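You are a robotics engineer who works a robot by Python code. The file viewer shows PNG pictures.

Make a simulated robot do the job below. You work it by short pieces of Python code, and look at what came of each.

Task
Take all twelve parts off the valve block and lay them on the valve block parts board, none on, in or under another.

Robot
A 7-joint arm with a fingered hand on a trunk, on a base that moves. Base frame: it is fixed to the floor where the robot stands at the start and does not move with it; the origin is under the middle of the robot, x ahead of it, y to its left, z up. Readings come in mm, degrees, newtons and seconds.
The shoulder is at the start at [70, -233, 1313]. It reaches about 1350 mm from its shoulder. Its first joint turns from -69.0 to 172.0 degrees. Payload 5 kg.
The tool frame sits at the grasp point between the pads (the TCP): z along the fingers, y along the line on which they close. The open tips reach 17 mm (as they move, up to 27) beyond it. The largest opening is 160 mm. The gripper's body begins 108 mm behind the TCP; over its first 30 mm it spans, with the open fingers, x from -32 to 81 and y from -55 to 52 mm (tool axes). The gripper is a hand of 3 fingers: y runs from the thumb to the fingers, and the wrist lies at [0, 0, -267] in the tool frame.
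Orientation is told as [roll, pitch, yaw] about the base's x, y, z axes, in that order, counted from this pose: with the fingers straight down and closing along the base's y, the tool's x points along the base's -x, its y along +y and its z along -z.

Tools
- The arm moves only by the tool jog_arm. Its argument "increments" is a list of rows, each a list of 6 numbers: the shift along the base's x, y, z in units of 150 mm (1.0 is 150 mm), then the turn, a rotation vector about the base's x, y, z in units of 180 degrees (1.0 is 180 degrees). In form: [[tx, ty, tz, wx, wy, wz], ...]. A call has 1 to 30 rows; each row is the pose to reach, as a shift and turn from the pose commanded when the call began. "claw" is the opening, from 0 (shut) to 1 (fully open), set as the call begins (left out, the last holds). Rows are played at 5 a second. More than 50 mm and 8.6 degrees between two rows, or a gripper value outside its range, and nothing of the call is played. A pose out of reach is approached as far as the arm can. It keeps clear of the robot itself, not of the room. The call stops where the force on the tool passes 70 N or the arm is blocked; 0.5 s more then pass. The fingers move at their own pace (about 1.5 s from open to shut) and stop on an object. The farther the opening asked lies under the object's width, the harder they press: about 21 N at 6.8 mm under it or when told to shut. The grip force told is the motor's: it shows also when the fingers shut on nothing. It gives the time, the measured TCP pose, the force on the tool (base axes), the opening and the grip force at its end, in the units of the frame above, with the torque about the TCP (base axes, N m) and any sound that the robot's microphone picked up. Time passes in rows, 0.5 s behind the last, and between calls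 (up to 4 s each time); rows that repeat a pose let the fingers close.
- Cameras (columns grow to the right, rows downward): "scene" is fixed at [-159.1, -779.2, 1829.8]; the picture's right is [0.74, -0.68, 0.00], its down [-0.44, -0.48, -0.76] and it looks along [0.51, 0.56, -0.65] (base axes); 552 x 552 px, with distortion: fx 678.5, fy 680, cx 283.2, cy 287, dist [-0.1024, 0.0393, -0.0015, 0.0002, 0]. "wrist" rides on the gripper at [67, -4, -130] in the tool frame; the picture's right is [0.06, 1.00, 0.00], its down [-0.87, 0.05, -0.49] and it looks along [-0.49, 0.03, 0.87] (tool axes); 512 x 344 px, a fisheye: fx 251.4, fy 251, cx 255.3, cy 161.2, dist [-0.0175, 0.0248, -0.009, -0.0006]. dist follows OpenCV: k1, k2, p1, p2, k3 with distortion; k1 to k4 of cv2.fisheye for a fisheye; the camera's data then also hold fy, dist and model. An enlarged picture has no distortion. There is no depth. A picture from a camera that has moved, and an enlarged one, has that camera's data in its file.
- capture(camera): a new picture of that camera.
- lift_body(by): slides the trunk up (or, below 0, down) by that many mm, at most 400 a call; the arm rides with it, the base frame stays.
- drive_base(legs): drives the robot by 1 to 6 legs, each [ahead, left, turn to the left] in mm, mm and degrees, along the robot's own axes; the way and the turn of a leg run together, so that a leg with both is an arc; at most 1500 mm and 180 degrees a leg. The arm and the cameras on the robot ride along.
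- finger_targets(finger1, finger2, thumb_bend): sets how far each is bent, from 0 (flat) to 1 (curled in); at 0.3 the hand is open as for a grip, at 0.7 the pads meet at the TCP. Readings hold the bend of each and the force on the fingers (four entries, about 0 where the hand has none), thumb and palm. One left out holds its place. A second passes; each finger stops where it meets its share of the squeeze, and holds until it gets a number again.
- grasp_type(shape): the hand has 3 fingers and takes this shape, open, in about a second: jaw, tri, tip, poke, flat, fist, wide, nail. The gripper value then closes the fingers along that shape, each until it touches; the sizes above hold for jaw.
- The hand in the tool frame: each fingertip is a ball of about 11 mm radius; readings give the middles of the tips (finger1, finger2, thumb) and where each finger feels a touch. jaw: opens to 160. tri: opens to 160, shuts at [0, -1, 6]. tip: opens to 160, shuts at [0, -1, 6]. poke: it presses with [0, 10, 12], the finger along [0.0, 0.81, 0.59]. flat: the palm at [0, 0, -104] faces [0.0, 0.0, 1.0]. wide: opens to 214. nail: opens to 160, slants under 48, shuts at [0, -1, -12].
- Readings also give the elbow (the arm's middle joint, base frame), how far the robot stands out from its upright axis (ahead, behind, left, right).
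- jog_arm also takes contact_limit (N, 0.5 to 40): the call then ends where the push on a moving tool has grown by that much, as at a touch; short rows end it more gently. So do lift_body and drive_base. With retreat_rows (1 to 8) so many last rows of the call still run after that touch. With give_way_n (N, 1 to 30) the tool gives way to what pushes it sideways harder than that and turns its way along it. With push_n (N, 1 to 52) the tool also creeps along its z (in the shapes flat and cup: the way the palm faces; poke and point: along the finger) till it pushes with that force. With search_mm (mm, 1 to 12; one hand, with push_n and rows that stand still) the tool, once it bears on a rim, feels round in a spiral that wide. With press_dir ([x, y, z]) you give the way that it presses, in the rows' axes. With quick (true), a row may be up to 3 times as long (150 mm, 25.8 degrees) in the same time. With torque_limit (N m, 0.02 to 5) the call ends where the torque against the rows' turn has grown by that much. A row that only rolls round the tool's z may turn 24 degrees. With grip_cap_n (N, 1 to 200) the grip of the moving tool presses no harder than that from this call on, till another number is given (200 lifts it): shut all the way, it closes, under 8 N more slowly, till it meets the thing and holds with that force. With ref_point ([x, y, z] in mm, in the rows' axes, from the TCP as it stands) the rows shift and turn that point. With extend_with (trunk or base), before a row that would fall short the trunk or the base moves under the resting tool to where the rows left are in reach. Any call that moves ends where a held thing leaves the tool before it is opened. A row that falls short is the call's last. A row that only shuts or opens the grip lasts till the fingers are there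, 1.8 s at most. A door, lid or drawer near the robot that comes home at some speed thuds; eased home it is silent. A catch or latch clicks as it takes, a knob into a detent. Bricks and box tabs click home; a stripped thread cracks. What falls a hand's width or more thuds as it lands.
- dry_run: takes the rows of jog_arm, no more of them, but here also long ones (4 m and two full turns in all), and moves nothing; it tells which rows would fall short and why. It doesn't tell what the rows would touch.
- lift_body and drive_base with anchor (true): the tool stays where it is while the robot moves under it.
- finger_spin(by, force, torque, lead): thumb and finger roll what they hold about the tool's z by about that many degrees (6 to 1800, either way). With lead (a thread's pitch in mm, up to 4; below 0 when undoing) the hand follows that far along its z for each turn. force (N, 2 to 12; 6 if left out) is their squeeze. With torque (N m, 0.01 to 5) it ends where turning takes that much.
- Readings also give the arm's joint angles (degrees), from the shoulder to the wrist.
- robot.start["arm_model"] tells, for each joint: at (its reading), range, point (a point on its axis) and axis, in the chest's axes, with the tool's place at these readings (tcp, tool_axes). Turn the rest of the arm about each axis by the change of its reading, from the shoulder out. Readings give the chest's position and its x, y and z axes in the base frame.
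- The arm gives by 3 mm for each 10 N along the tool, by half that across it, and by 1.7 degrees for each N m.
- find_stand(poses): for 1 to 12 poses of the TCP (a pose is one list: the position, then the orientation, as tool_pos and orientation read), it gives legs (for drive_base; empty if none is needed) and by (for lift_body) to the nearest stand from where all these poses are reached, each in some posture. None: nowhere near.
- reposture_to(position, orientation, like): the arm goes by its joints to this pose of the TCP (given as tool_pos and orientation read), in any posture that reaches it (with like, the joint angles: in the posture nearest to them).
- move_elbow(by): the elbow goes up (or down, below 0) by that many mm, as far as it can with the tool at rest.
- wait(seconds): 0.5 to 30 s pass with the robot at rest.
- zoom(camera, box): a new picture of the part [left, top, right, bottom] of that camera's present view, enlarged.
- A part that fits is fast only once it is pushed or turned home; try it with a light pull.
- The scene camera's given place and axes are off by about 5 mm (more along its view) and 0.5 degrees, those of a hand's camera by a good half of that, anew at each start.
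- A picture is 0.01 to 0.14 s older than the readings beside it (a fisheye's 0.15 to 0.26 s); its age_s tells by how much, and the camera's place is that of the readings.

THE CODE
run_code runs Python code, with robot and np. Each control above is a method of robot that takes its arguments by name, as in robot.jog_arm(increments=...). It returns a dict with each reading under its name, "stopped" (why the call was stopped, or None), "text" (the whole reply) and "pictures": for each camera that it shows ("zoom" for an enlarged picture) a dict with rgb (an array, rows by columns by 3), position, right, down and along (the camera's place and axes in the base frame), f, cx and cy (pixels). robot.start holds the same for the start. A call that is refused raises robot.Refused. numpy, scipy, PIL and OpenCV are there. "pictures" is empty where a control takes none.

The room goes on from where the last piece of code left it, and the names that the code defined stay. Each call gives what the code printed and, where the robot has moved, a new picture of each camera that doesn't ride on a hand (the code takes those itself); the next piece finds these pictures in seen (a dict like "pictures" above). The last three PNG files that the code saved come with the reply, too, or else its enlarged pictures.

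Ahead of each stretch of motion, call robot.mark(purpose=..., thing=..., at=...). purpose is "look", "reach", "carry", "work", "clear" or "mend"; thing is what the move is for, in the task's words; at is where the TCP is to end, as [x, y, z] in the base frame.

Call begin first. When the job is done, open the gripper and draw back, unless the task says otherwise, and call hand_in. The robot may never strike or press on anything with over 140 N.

Request:
begin()

```text
The code runs in /workdir/runs/start0.
time_s: 0.0
tool_pos: [274.8, 394.3, 1210.1]
orientation: [0.0, 0.1, 0.0]
wrist_force: [-0.5, 0.1, 0.1]
wrist_torque: [0.0, -0.01, 0.03]
opening: 159.9
grip_force: 0.1
shape: jaw
bend: [0.3, 0.3, 0.3]
finger forces: [0.0, 0.1, 0.1, 0.1, 0.0, 0.0]
fingertips: [[14.9, 89.7, 6.3], [-15.1, 90.0, 7.4], [0.1, -92.5, 4.7]]
joint angles: [121.8, -23.2, -74.4, 105.2, -83.7, 28.3, 134.0]
elbow: [493.3, 22.7, 1584.8]
trunk travel left (down, up): [-703.0, 237.0]
robot x, y, heading: [-1.5, -0.2, 0.2]
stands out: [597.0, 280.0, 497.0, 323.0]
chest position: [3.2, 0.4, 1312.1]
chest axes: [[1.0, 0.0, -0.0031], [0.0, 1.0, -0.0005], [0.0031, 0.0005, 1.0]]
at 0 s; pictures: scene
```

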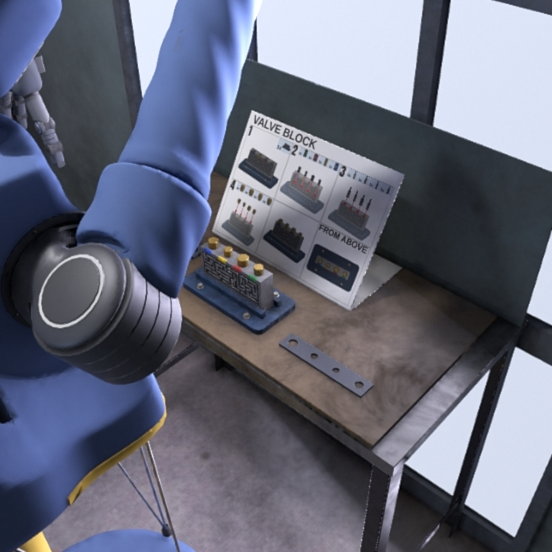

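```python
from PIL import Image
import json
print({k:v for k,v in robot.start.items() if k not in ('pictures',)})
def save(p,name,scale=1):
    im=Image.fromarray(p['rgb'])
    if scale!=1: im=im.resize((int(im.width*scale),int(im.height*scale)),Image.LANCZOS)
    im.save(name)
z1=robot.zoom(camera='scene',box=[200,100,420,320]); save(z1['pictures']['zoom'],'z1.png')
z2=robot.zoom(camera='scene',box=[175,215,305,345]); save(z2['pictures']['zoom'],'z2.png')
w=robot.capture(camera='wrist'); save(w['pictures']['wrist'],'w.png',2)
print({k:v for k,v in z2['pictures']['zoom'].items() if k!='rgb'}, z2['pictures']['zoom']['rgb'].shape)
print({k:v for k,v in w['pictures']['wrist'].items() if k!='rgb'})
```

```text
{'stopped': None, 'text': 'time_s: 0.0\ntool_pos: [274.8, 394.3, 1210.1]\norientation: [0.0, 0.1, 0.0]\nwrist_force: [-0.5, 0.1, 0.1]\nwrist_torque: [0.0, -0.01, 0.03]\nopening: 159.9\ngrip_force: 0.1\nshape: jaw\nbend: [0.3, 0.3, 0.3]\nfinger forces: [0.0, 0.1, 0.1, 0.1, 0.0, 0.0]\nfingertips: [[14.9, 89.7, 6.3], [-15.1, 90.0, 7.4], [0.1, -92.5, 4.7]]\njoint angles: [121.8, -23.2, -74.4, 105.2, -83.7, 28.3, 134.0]\nelbow: [493.3, 22.7, 1584.8]\ntrunk travel left (down, up): [-703.0, 237.0]\nrobot x, y, heading: [-1.5, -0.2, 0.2]\nstands out: [597.0, 280.0, 497.0, 323.0]\nchest position: [3.2, 0.4, 1312.1]\nchest axes: [[1.0, 0.0, -0.0031], [0.0, 1.0, -0.0005], [0.0031, 0.0005, 1.0]]', 'time_s': 0.0, 'tool_pos': [274.8, 394.3, 1210.1], 'orientation': [0.0, 0.1, 0.0], 'wrist_force': [-0.5, 0.1, 0.1], 'wrist_torque': [0.0, -0.01, 0.03], 'opening': 159.9, 'grip_force': 0.1, 'shape': 'jaw', 'bend': [0.3, 0.3, 0.3], 'finger forces': [0.0, 0.1, 0.1, 0.1, 0.0, 0.0], 'fingertips': [[14.9, 89.7, 6.3], [-15.1, 90.0, 7.4], [0.1, -92.5, 4.7]], 'joint angles': [121.8, -23.2, -74.4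, 105.2, -83.7, 28.3, 134.0], 'elbow': [493.3, 22.7, 1584.8], 'trunk travel left (down, up)': [-703.0, 237.0], 'robot x, y, heading': [-1.5, -0.2, 0.2], 'stands out': [597.0, 280.0, 497.0, 323.0], 'chest position': [3.2, 0.4, 1312.1], 'chest axes': [[1.0, 0.0, -0.0031], [0.0, 1.0, -0.0005], [0.0031, 0.0005, 1.0]], 'arm_model': {'at': [121.77, -23.23, -74.38, 105.16, -83.67, 28.29, 134.02], 'range': [[-66.0, 170.0], [-23.0, 147.0], [-147.0, 147.0], [2.0, 144.0], [-84.0, 84.0], [-115.0, 115.0], [-172.0, 172.0]], 'point': [[65.9, -146.0, 0.7], [65.9, -233.9, 0.6], [197.2, -167.5, 82.6], [486.2, 20.8, 274.9], [233.2, 362.5, 250.3], [265.7, 393.5, 167.5], [266.0, 393.5, 112.5]], 'axis': [[0.0, -1.0, -0.0005], [0.5292, 0.0005, -0.8485], [0.7797, 0.3942, 0.4865], [-0.4195, -0.2479, 0.8732], [0.631, 0.6119, 0.4769], [-0.6949, 0.7191, -0.0034], [0.0048, -0.0001, -1.0]], 'slides': [False, False, False, False, False, False, False], 'tcp': [267.0, 393.5, -99.2], 'tool_axes': [[-1.0, 0.0, -0.0048], [0.0, 1.0, -0.0001], [0.0048, -0.0001, -1.0]]}}
{'position': array([-159.1, -779.2, 1829.8]), 'right': array([ 0.7358, -0.6772,  0.    ]), 'down': array([-0.4409, -0.479 , -0.7591]), 'along': array([ 0.514 ,  0.5585, -0.651 ]), 'f': 2871.6, 'cx': 459.6, 'cy': 305.3, 'age_s': 0.025} (552, 552, 3)
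{'position': array([ 208. ,  391.2, 1339.9]), 'right': array([-0.0629,  0.9981,  0.001 ]), 'down': array([0.8701, 0.0543, 0.4899]), 'along': array([ 0.4888,  0.0317, -0.8718]), 'f': 251.4, 'cx': 255.3, 'cy': 161.2, 'fy': 251.0, 'dist': array([-0.0175,  0.0248, -0.009 , -0.0006]), 'model': 'fisheye', 'age_s': 0.221}
at 0 s; pictures: z1.png, z2.png, w.png
```

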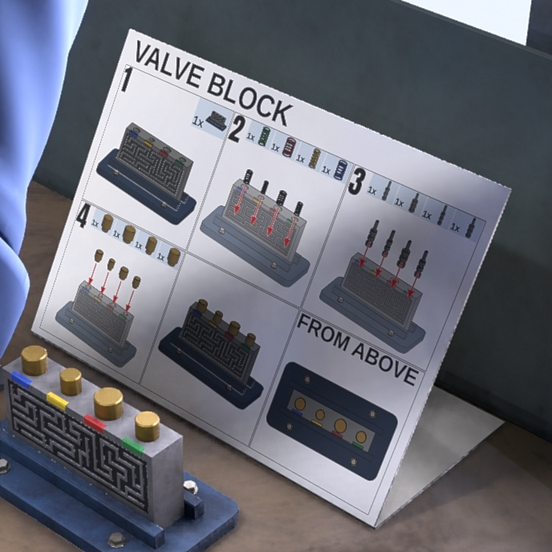

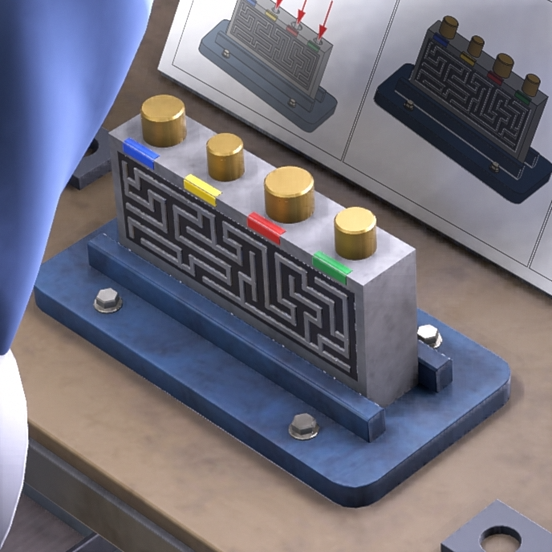

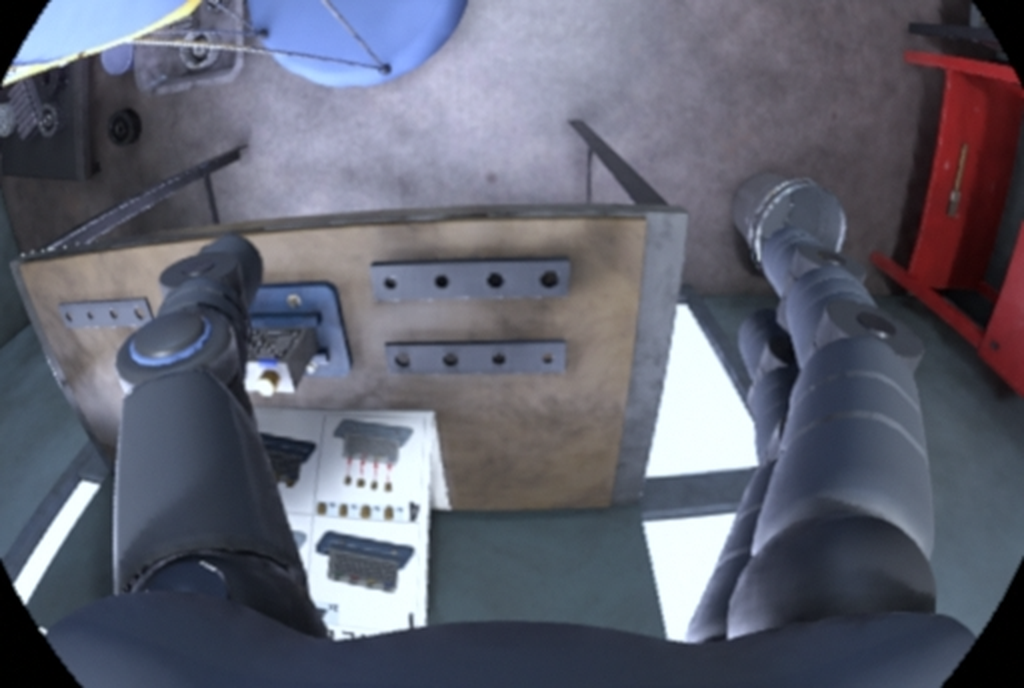

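```python
def Z(cam,box,name,scale=1.5):
    z=robot.zoom(camera=cam,box=box)['pictures']['zoom']; save(z,name,scale); return z
a=Z('scene',[270,130,410,270],'z1.png',2)
b=Z('wrist',[170,100,300,210],'z2.png',2)
c=Z('scene',[265,305,385,425],'z3.png',2)
```

```text
at 0 s; pictures: z1.png, z2.png, z3.png
```

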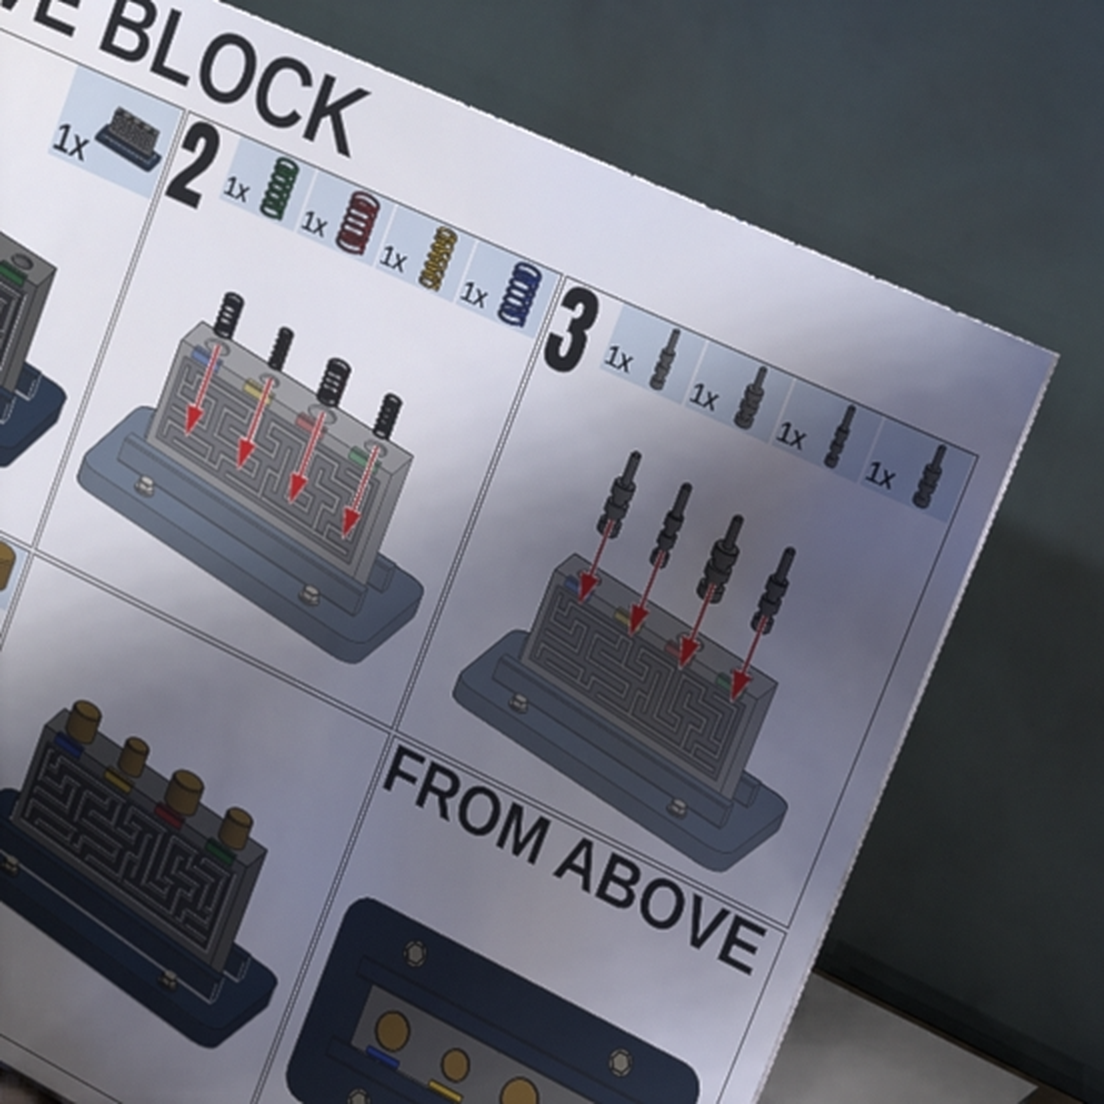

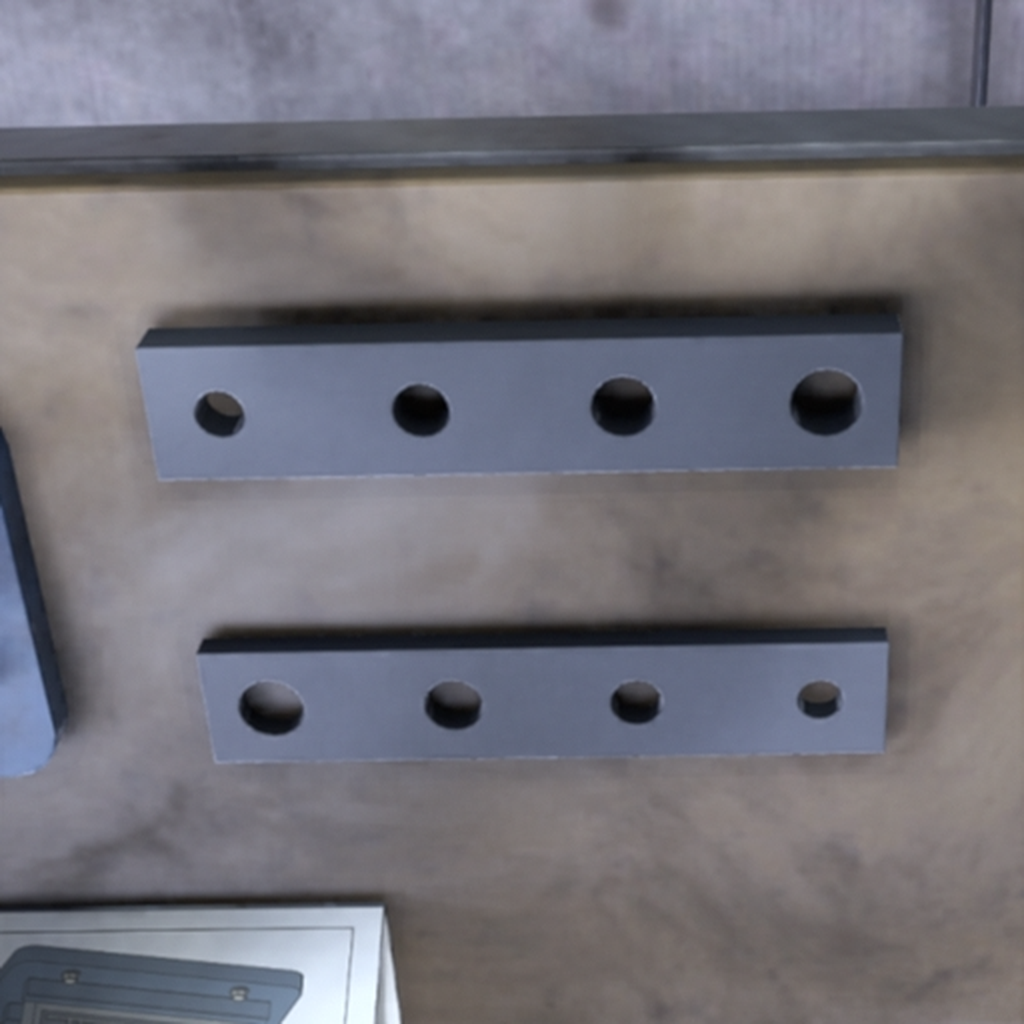

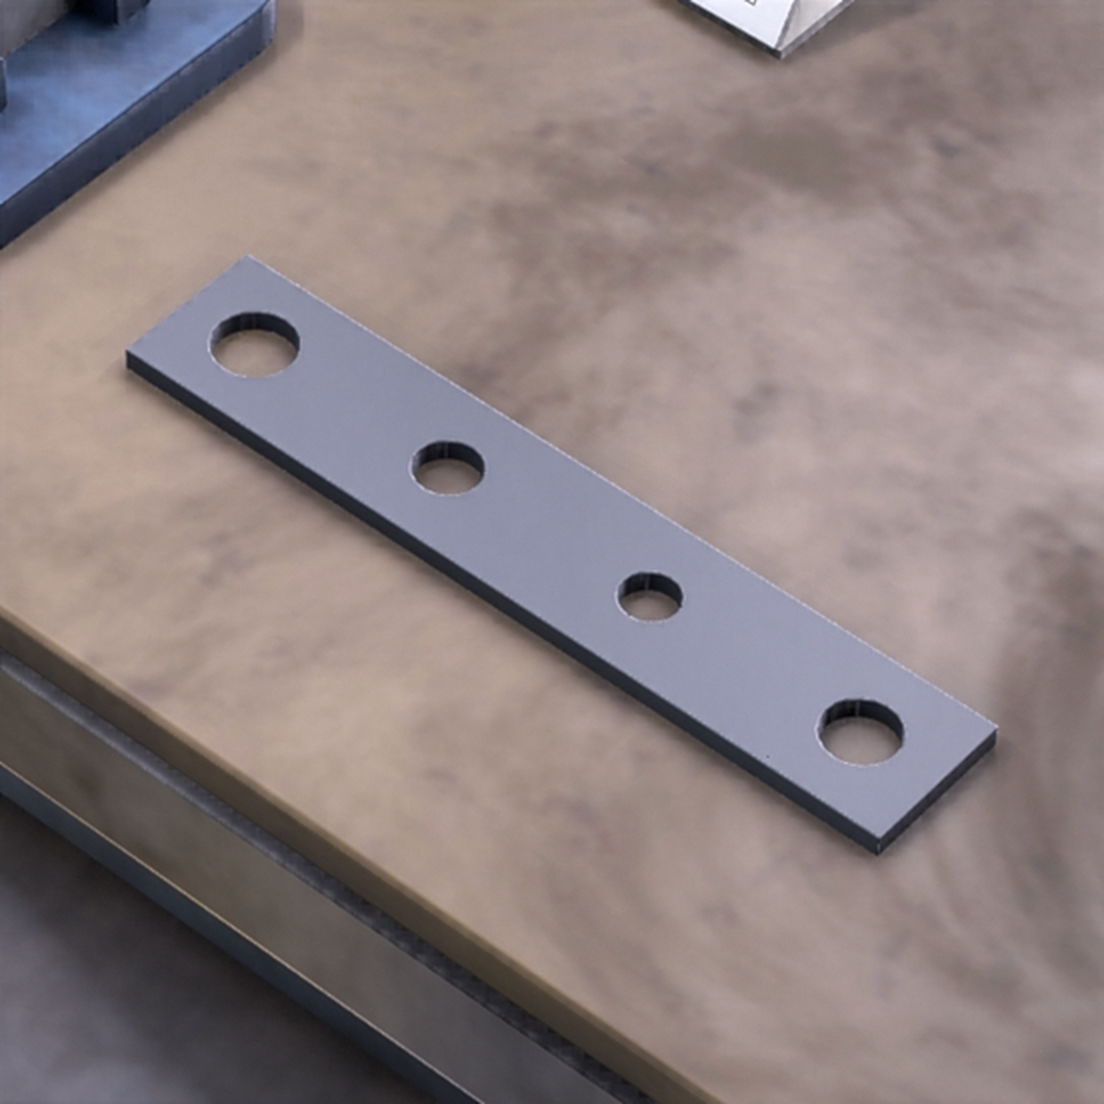

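```python
a=Z('scene',[215,170,295,250],'z1.png',2)
b=Z('scene',[230,115,330,215],'z2.png',2)
c=Z('scene',[192,228,284,320],'z3.png',2)
```

```text
at 0 s; pictures: z1.png, z2.png, z3.png
```

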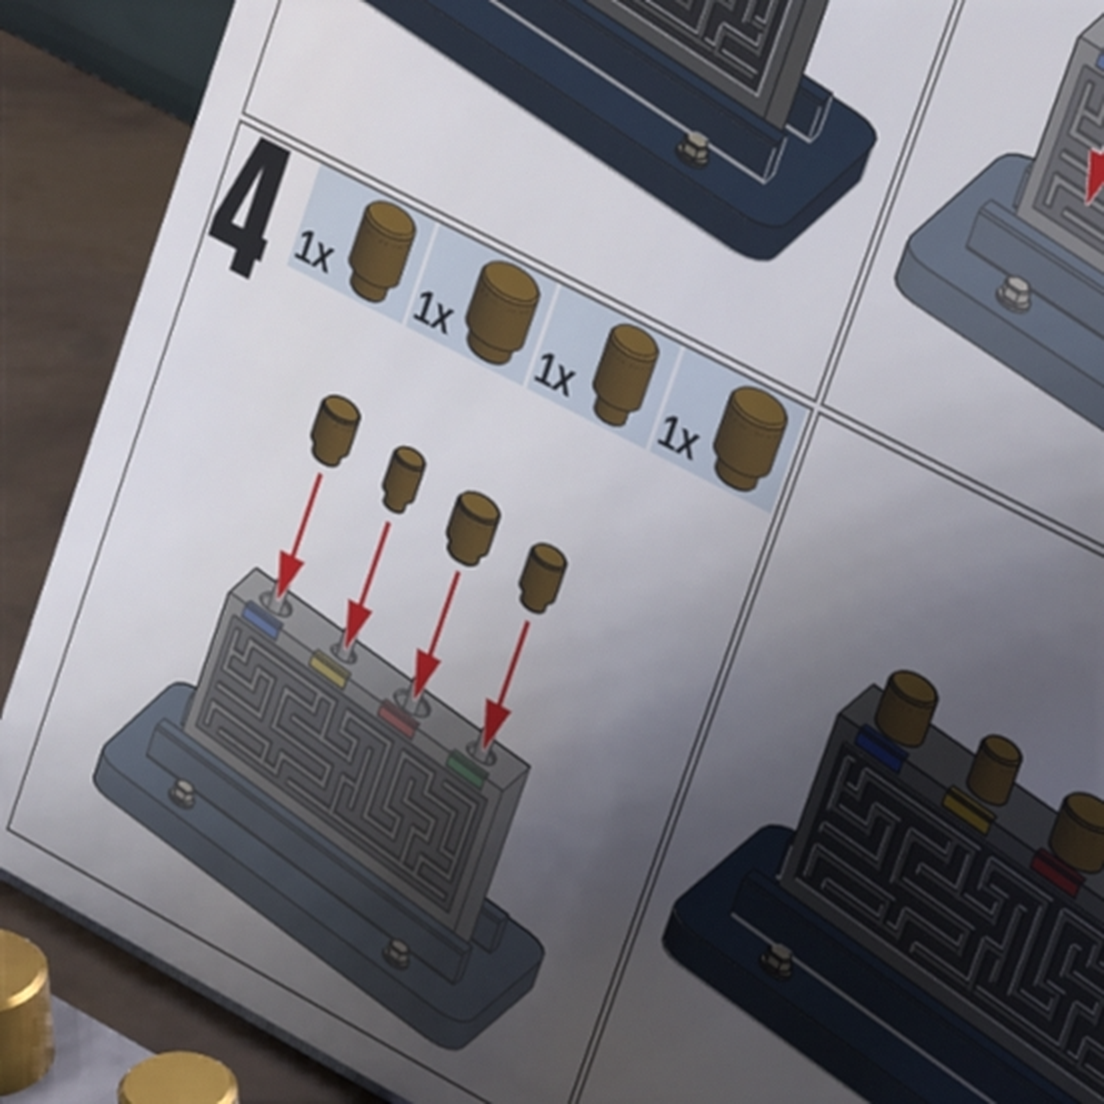

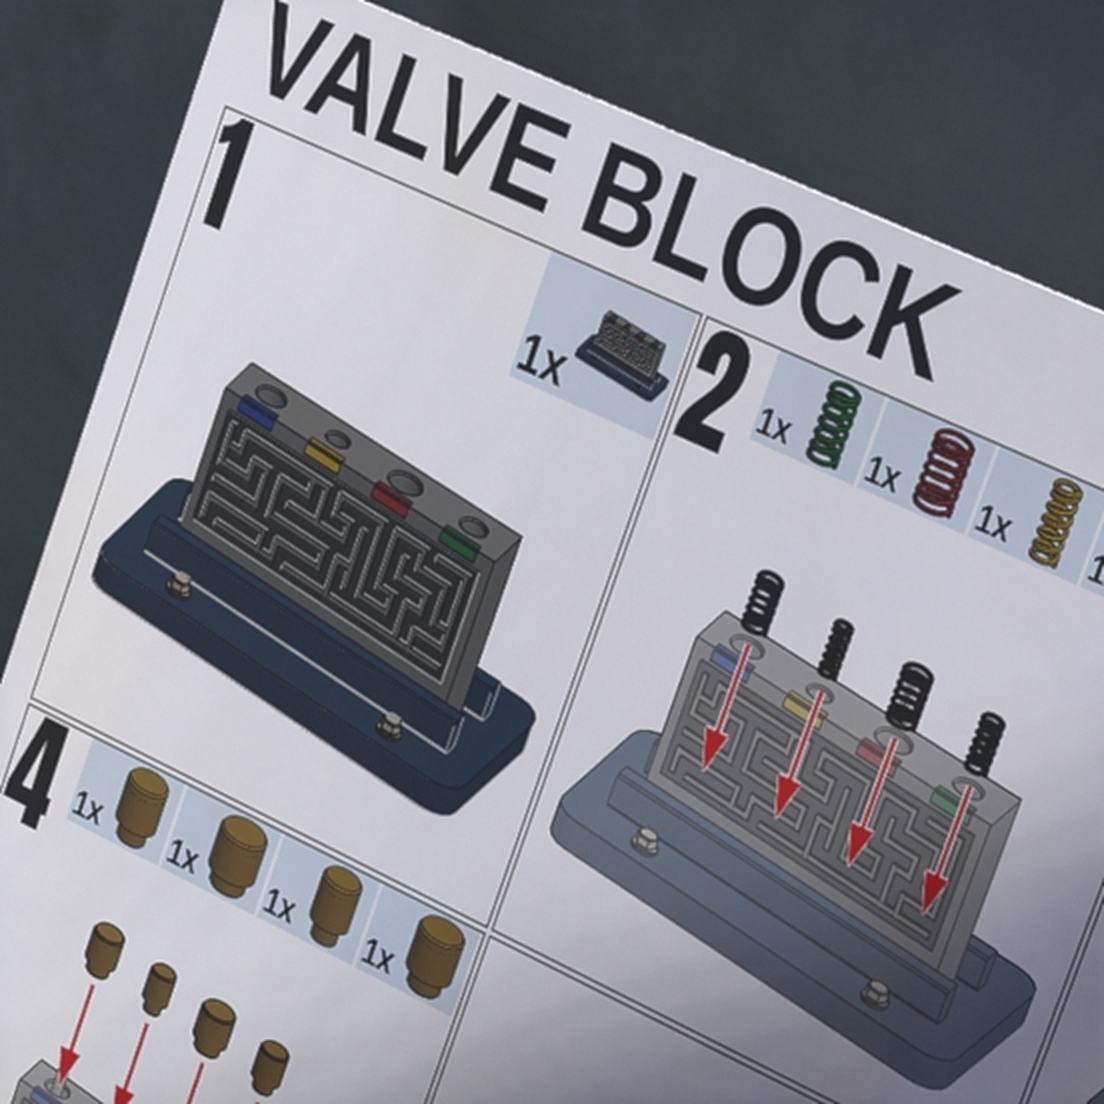

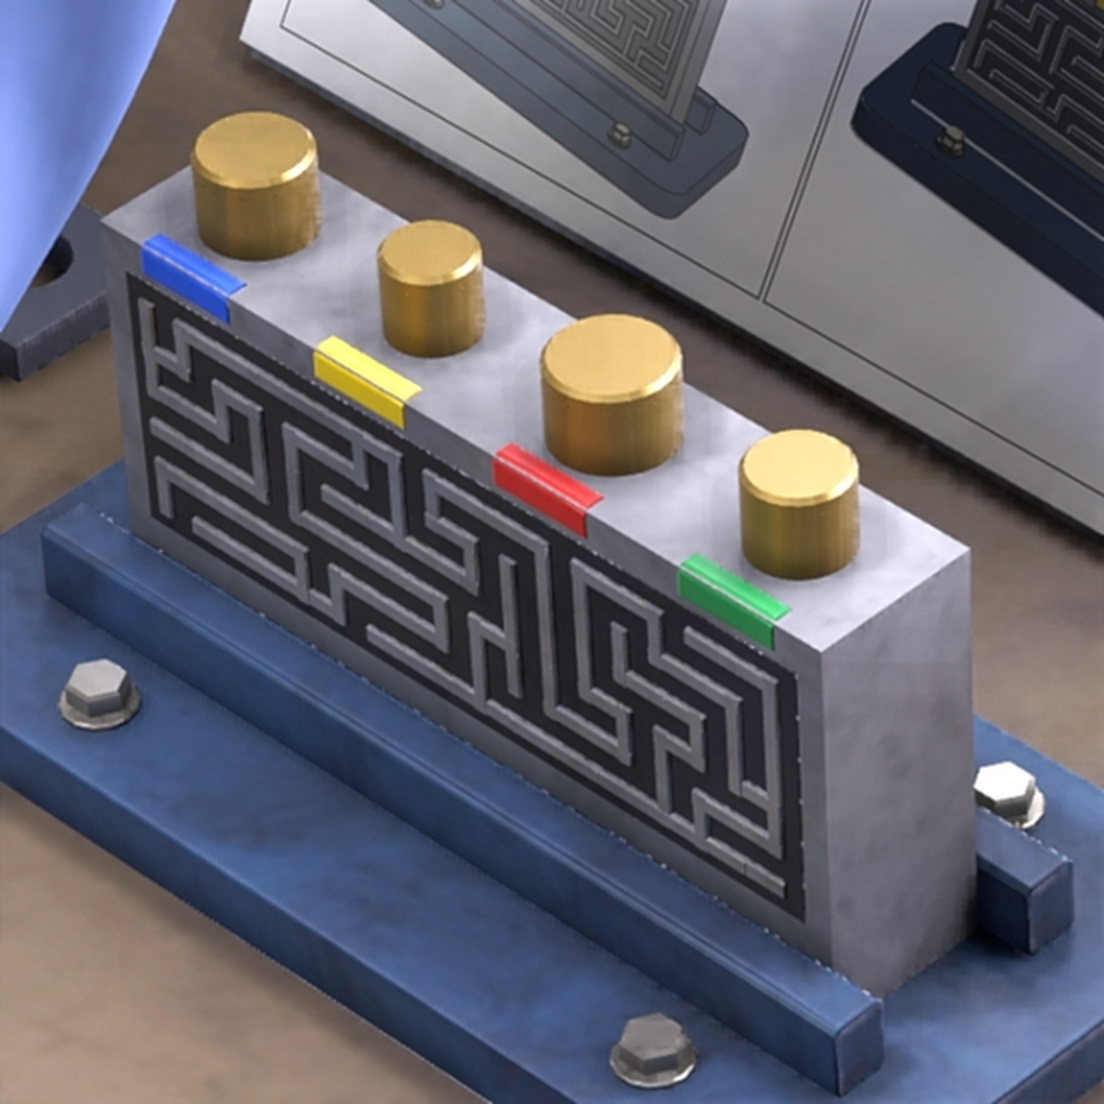

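```python
a=Z('wrist',[140,195,230,305],'z1.png',2)
b=Z('wrist',[100,125,200,215],'z2.png',2)
c=Z('wrist',[0,90,130,230],'z3.png',2)
```

```text
at 0 s; pictures: z1.png, z2.png, z3.png
```

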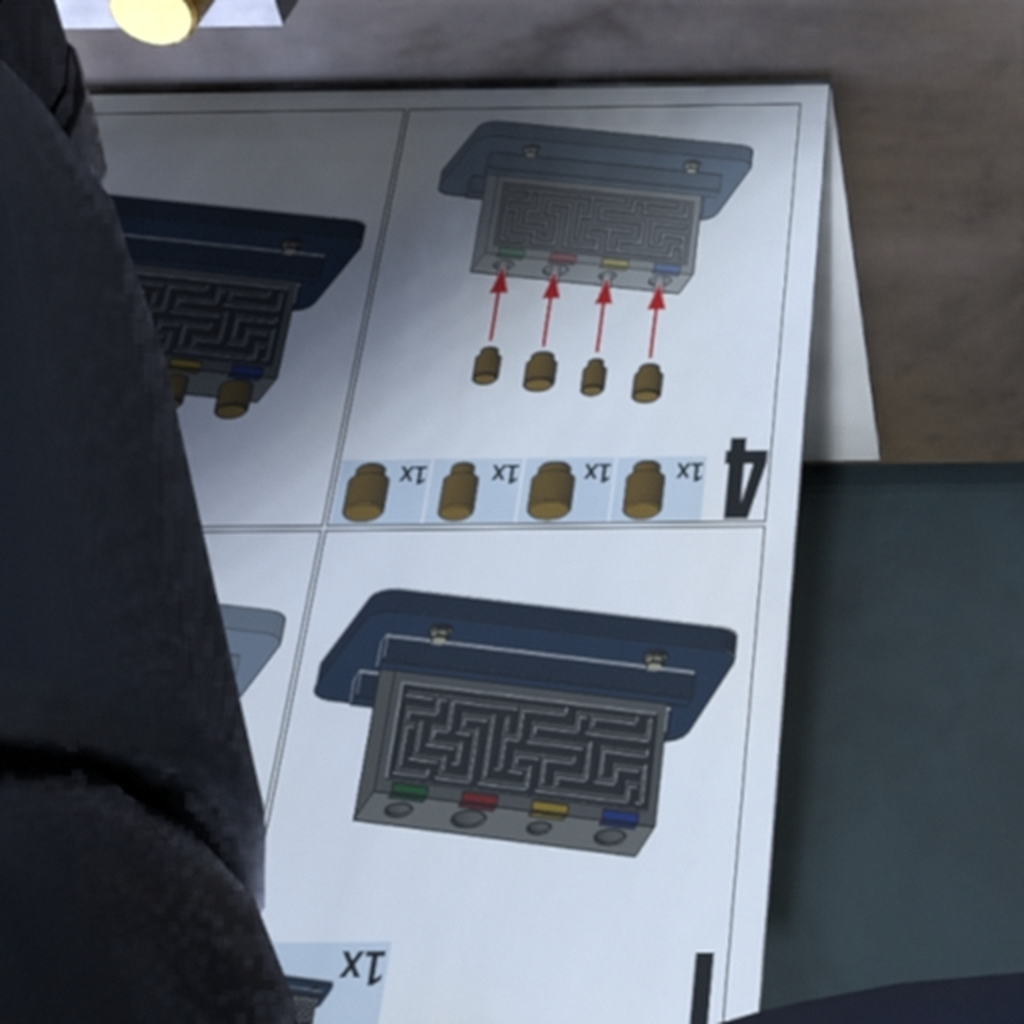

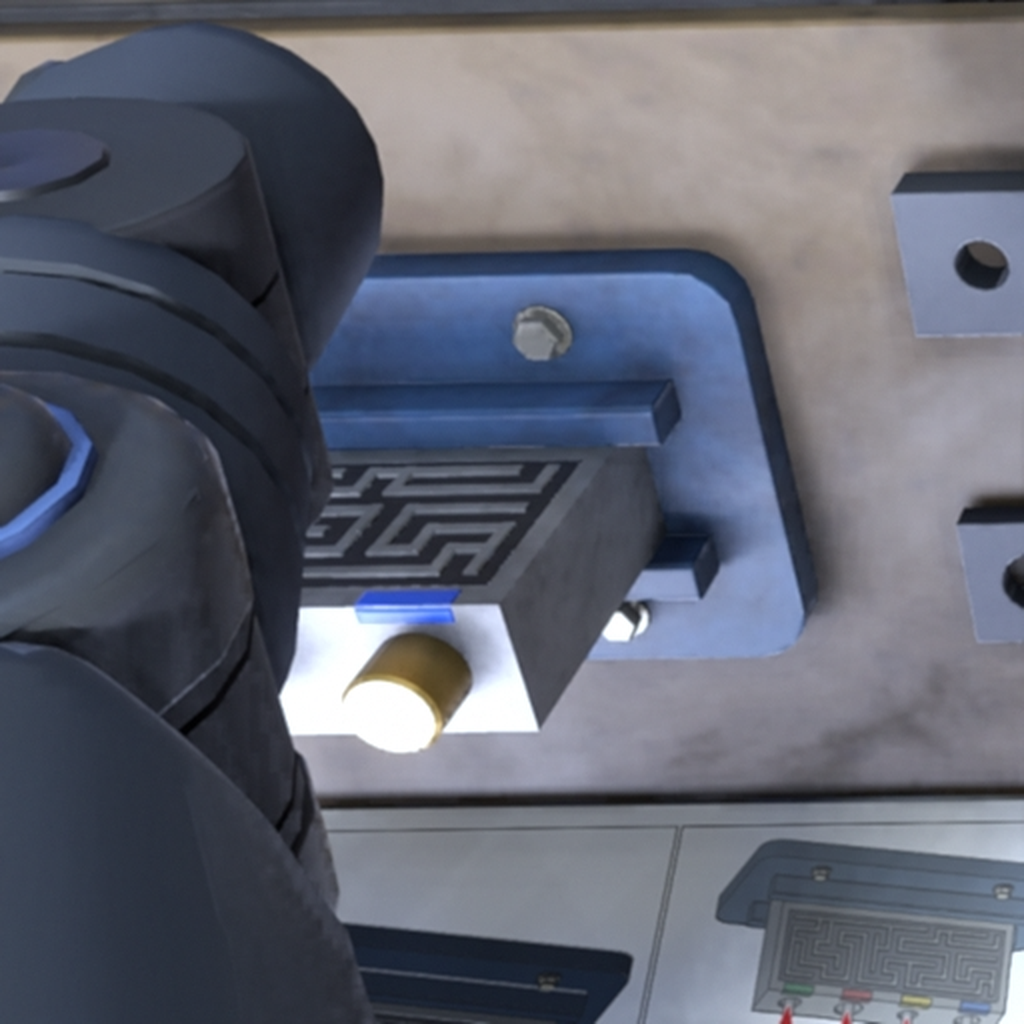

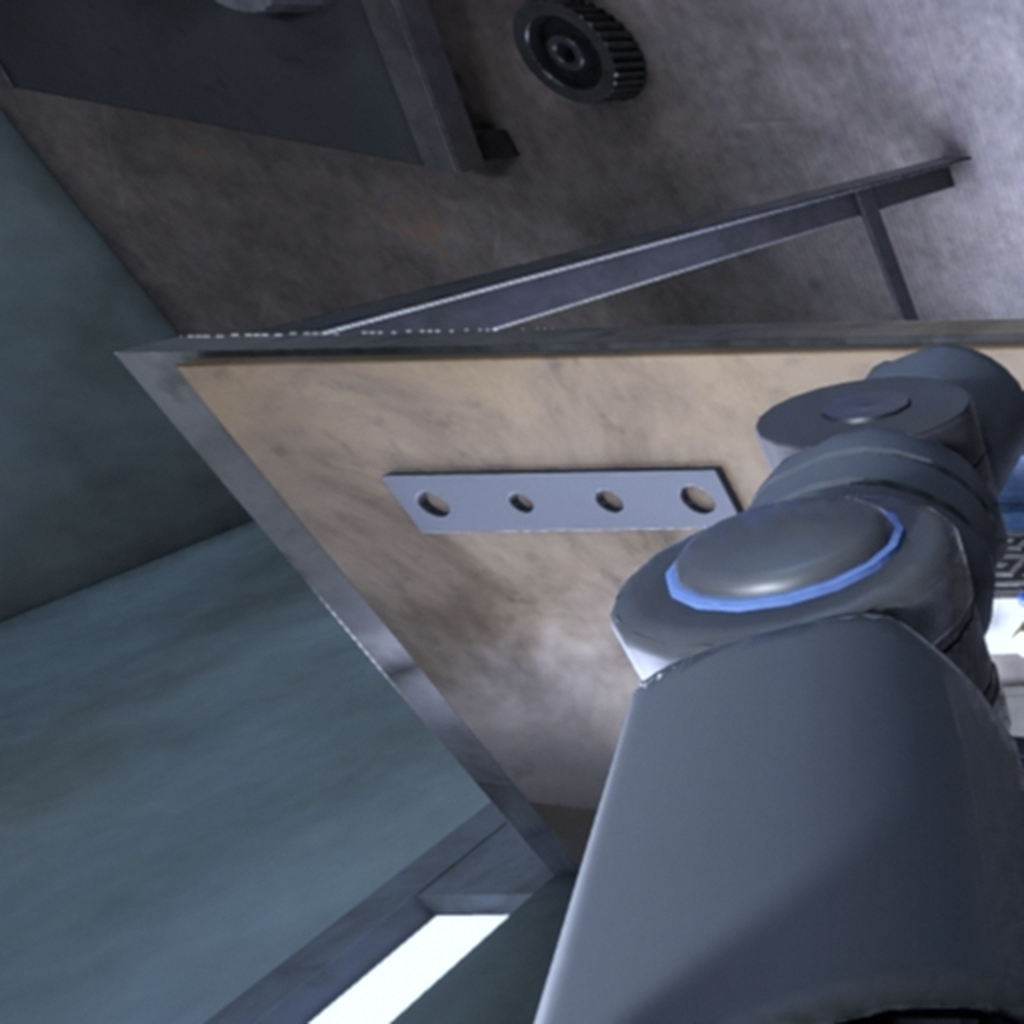

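```python
import cv2
def ray(p,u,v):
    if p.get('model')=='fisheye':
        K=np.array([[p['f'],0,p['cx']],[0,p['fy'],p['cy']],[0,0,1]])
        x,y=cv2.fisheye.undistortPoints(np.array([[[u,v]]],float),K,np.array(p['dist']))[0,0]
    elif 'dist' in p:
        K=np.array([[p['f'],0,p['cx']],[0,p['fy'],p['cy']],[0,0,1]])
        x,y=cv2.undistortPoints(np.array([[[u,v]]],float),K,np.array(p['dist']))[0,0]
    else:
        x,y=(u-p['cx'])/p['f'],(v-p['cy'])/p['f']
    d=p['along']+x*p['right']+y*p['down']
    return np.array(p['position'],float),d/np.linalg.norm(d)
def proj(p,X):
    d=np.array(X,float)-p['position']; c=np.array([d@p['right'],d@p['down'],d@p['along']])
    if p.get('model')=='fisheye':
        K=np.array([[p['f'],0,p['cx']],[0,p['fy'],p['cy']],[0,0,1]])
        return cv2.fisheye.projectPoints(c.reshape(1,1,3),np.zeros(3),np.zeros(3),K,np.array(p['dist']))[0][0,0]
    if 'dist' in p:
        K=np.array([[p['f'],0,p['cx']],[0,p['fy'],p['cy']],[0,0,1]])
        return cv2.projectPoints(c.reshape(1,1,3),np.zeros(3),np.zeros(3),K,np.array(p['dist']))[0][0,0]
    return np.array([p['cx']+p['f']*c[0]/c[2],p['cy']+p['f']*c[1]/c[2]])
def onz(p,u,v,z):
    o,d=ray(p,u,v); return o+d*(z-o[2])/d[2]
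def tri(rays):
    A=np.zeros((3,3));b=np.zeros(3)
    for o,d in rays:
        M=np.eye(3)-np.outer(d,d);A+=M;b+=M@o
    X=np.linalg.solve(A,b)
    return X,[float(np.linalg.norm(np.cross(X-o,d))) for o,d in rays]
def R2(p,u,v,s=2): return ray(p,(u+.5)/s-.5,(v+.5)/s-.5)
np.set_printoptions(precision=1,suppress=True)
W0blk=b; W0right=c
S0blk=robot.zoom(camera='scene',box=[192,228,284,320])['pictures']['zoom']
S0right=robot.zoom(camera='scene',box=[265,305,385,425])['pictures']['zoom']
W0left=robot.zoom(camera='wrist',box=[170,100,300,210])['pictures']['zoom']
print({k:v for k,v in b.items() if k!='rgb'})
print('blue plug top',tri([R2(S0blk,254,146),R2(W0blk,391,715)]))
print('corner',tri([R2(S0blk,102,218),R2(W0blk,499,604)]))
print('bolt',tri([R2(S0blk,100,677),R2(W0blk,537,339)]))
for s,w in [((254,344),(697,498)),((447,467),(609,501)),((650,597),(521,502)),((861,732),(433,504))]:
    print('hole',tri([R2(S0right,*s),R2(W0right,*w)]))
for s,w in [((127,351),(720,468)),((880,838),(382,476)),((998,727),(423,533))]:
    print('corner',tri([R2(S0right,*s),R2(W0right,*w)]))
```

```text
{'position': array([ 208. ,  391.2, 1339.9]), 'right': array([-0.1,  1. ,  0. ]), 'down': array([0.9, 0.1, 0.5]), 'along': array([ 0.5,  0. , -0.9]), 'f': 1016.2, 'cx': 739.2, 'cy': 212.9, 'age_s': 0.221}
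blue plug top (array([506.4, 164.6, 974.2]), [3.1868755810268854, 3.186875581027063])
corner (array([486.6, 184.9, 957.2]), [3.2611420883545157, 3.261142088354575])
bolt (array([462. , 165.2, 876.5]), [4.1465179253829, 4.146517925383052])
hole (array([497.3, -89.2, 862.1]), [5.034629174710745, 5.0346291747107195])
hole (array([ 502.6, -143.9,  862. ]), [4.858082879797391, 4.858082879797563])
hole (array([ 507.5, -199.1,  861.6]), [5.258631815654513, 5.25863181565442])
hole (array([ 512.4, -254.2,  861.5]), [5.338419915578821, 5.338419915578701])
corner (array([477. , -70. , 859.5]), [5.179989232702009, 5.179989232701975])
corner (array([ 494.8, -275.5,  861. ]), [5.4097675701839405, 5.409767570184094])
corner (array([ 534.5, -272.1,  861. ]), [5.2653574831355625, 5.265357483135566])
at 0 s; pictures: 014_zoom.png, 015_zoom.png, 016_zoom.png
```

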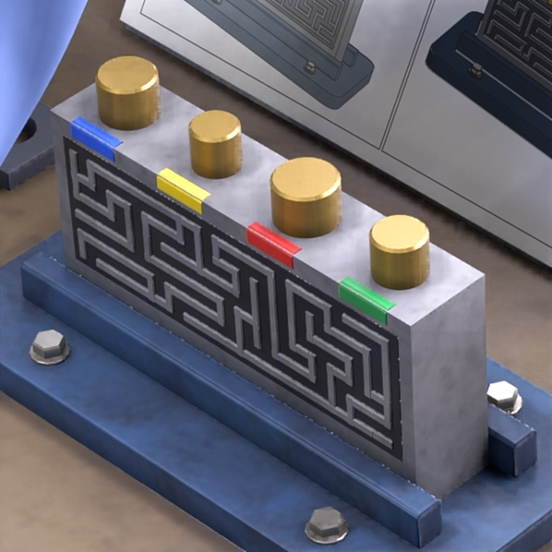

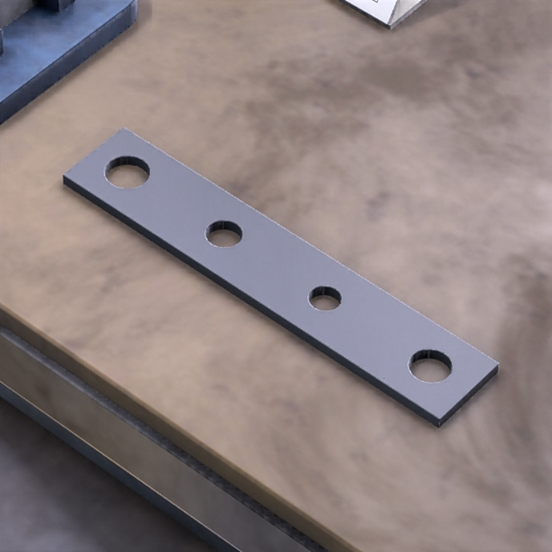

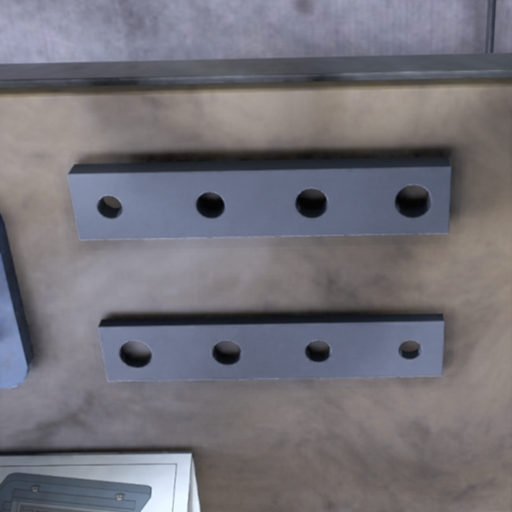

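```python
def P2(p,u,v,z,s=2): return onz(p,(u+.5)/s-.5,(v+.5)/s-.5,z)
for n,(u,v,ul,ur) in dict(blue=(254,146,191,318),yellow=(430,250,377,483),red=(611,354,541,682),green=(799,465,739,859)).items():
    X=P2(S0blk,u,v,975); d=(X-S0blk['position'])@S0blk['along']
    print(n,X,'dia',(ur-ul)/2/S0blk['f']*d)
for q in [(102,218),(821,651),(970,549)]: print(P2(S0blk,*q,957))
X=P2(S0blk,970,549,957)
for z in (880,875,870,865): print(z,proj(S0blk,[X[0],X[1],z])*2)
X=P2(S0blk,799,465,975)
for z in (957,955,953): print(z,proj(S0blk,[X[0],X[1],z])*2)
for n,(u,v,ul,ur) in enumerate([(254,344,208,300),(447,467,409,485),(650,597,616,684),(861,732,817,905)]):
    X=P2(S0right,u,v,861); d=(X-S0right['position'])@S0right['along']
    print(n,X,'dia',(ur-ul)/2/S0right['f']*d)
for z,hs in [(871,[(219,413,194,245),(421,409,392,450),(623,406,591,656),(826,402,790,862)]),(867,[(271,707,239,304),(453,705,425,482),(636,702,611,662),(819,699,797,842)])]:
  for (u,v,ul,ur) in hs:
    X=P2(W0left,u,v,z); d=(X-W0left['position'])@W0left['along']
    print(X,'dia',(ur-ul)/2/W0left['f']*d)
# card
S0=robot.start['pictures']['scene']
for q in [(352,309),(211,231),(403,267)]: print('card',onz(S0,*q,856))
W0=w['pictures']['wrist']
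print(tri([ray(S0,211,231),R2(W0,434,411)]))
a=Z('scene',[300,215,400,315],'z1.png',2)
b=Z('scene',[345,160,420,235],'z2.png',2)
c=Z('scene',[300,230,552,480],'z3.png',2)
```

```text
blue [509.8 165.9 975. ] dia 22.319035251122934
yellow [513.6 121.6 975. ] dia 18.33093753404379
red [517.9  78.1 975. ] dia 24.00025478503579
green [521.7  33.7 975. ] dia 20.088664197955342
[490.8 187.2 957. ]
[506.4  11.2 957. ]
[542.4  14.2 957. ]
880 [973.8 888.3]
875 [974.1 909.6]
870 [974.3 930.7]
865 [974.6 951.7]
957 [800.9 547.7]
955 [801.2 556.9]
953 [801.4 566. ]
0 [504.1 -86.7 861. ] dia 20.14958578145103
1 [ 509.2 -141.7  861. ] dia 16.301198478690978
2 [ 514.3 -197.2  861. ] dia 14.273413114271621
3 [ 519.3 -252.5  861. ] dia 18.070228313988764
[431.8 279.6 871. ] dia 13.96785215697655
[427.1 334.8 871. ] dia 15.868757642490348
[422.7 389.9 871. ] dia 17.770852016968952
[418.1 445.2 871. ] dia 19.664545553680842
[530.6 288.7 867. ] dia 19.603692834364693
[526.4 343.5 867. ] dia 17.182226528960925
[521.9 398.5 867. ] dia 15.361006982084893
[517.4 453.4 867. ] dia 13.54276185553461
card [668.8 -95.7 856. ]
card [621.9 329.9 856. ]
card [859.1 -78.  856. ]
Traceback (most recent call last):
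  File "code6", line 21, in <module>
    W0=w['pictures']['wrist']
       ~^^^^^^^^^^^^
TypeError: tuple indices must be integers or slices, not str
at 0 s; pictures: none, as the robot has not moved
```

```python
a=Z('scene',[300,215,400,315],'z1.png',2)
b=Z('scene',[325,160,400,245],'z2.png',2)
c=Z('scene',[300,230,552,480],'z3.png',2)
```

```text
at 0 s; pictures: z1.png, z2.png, z3.png
```

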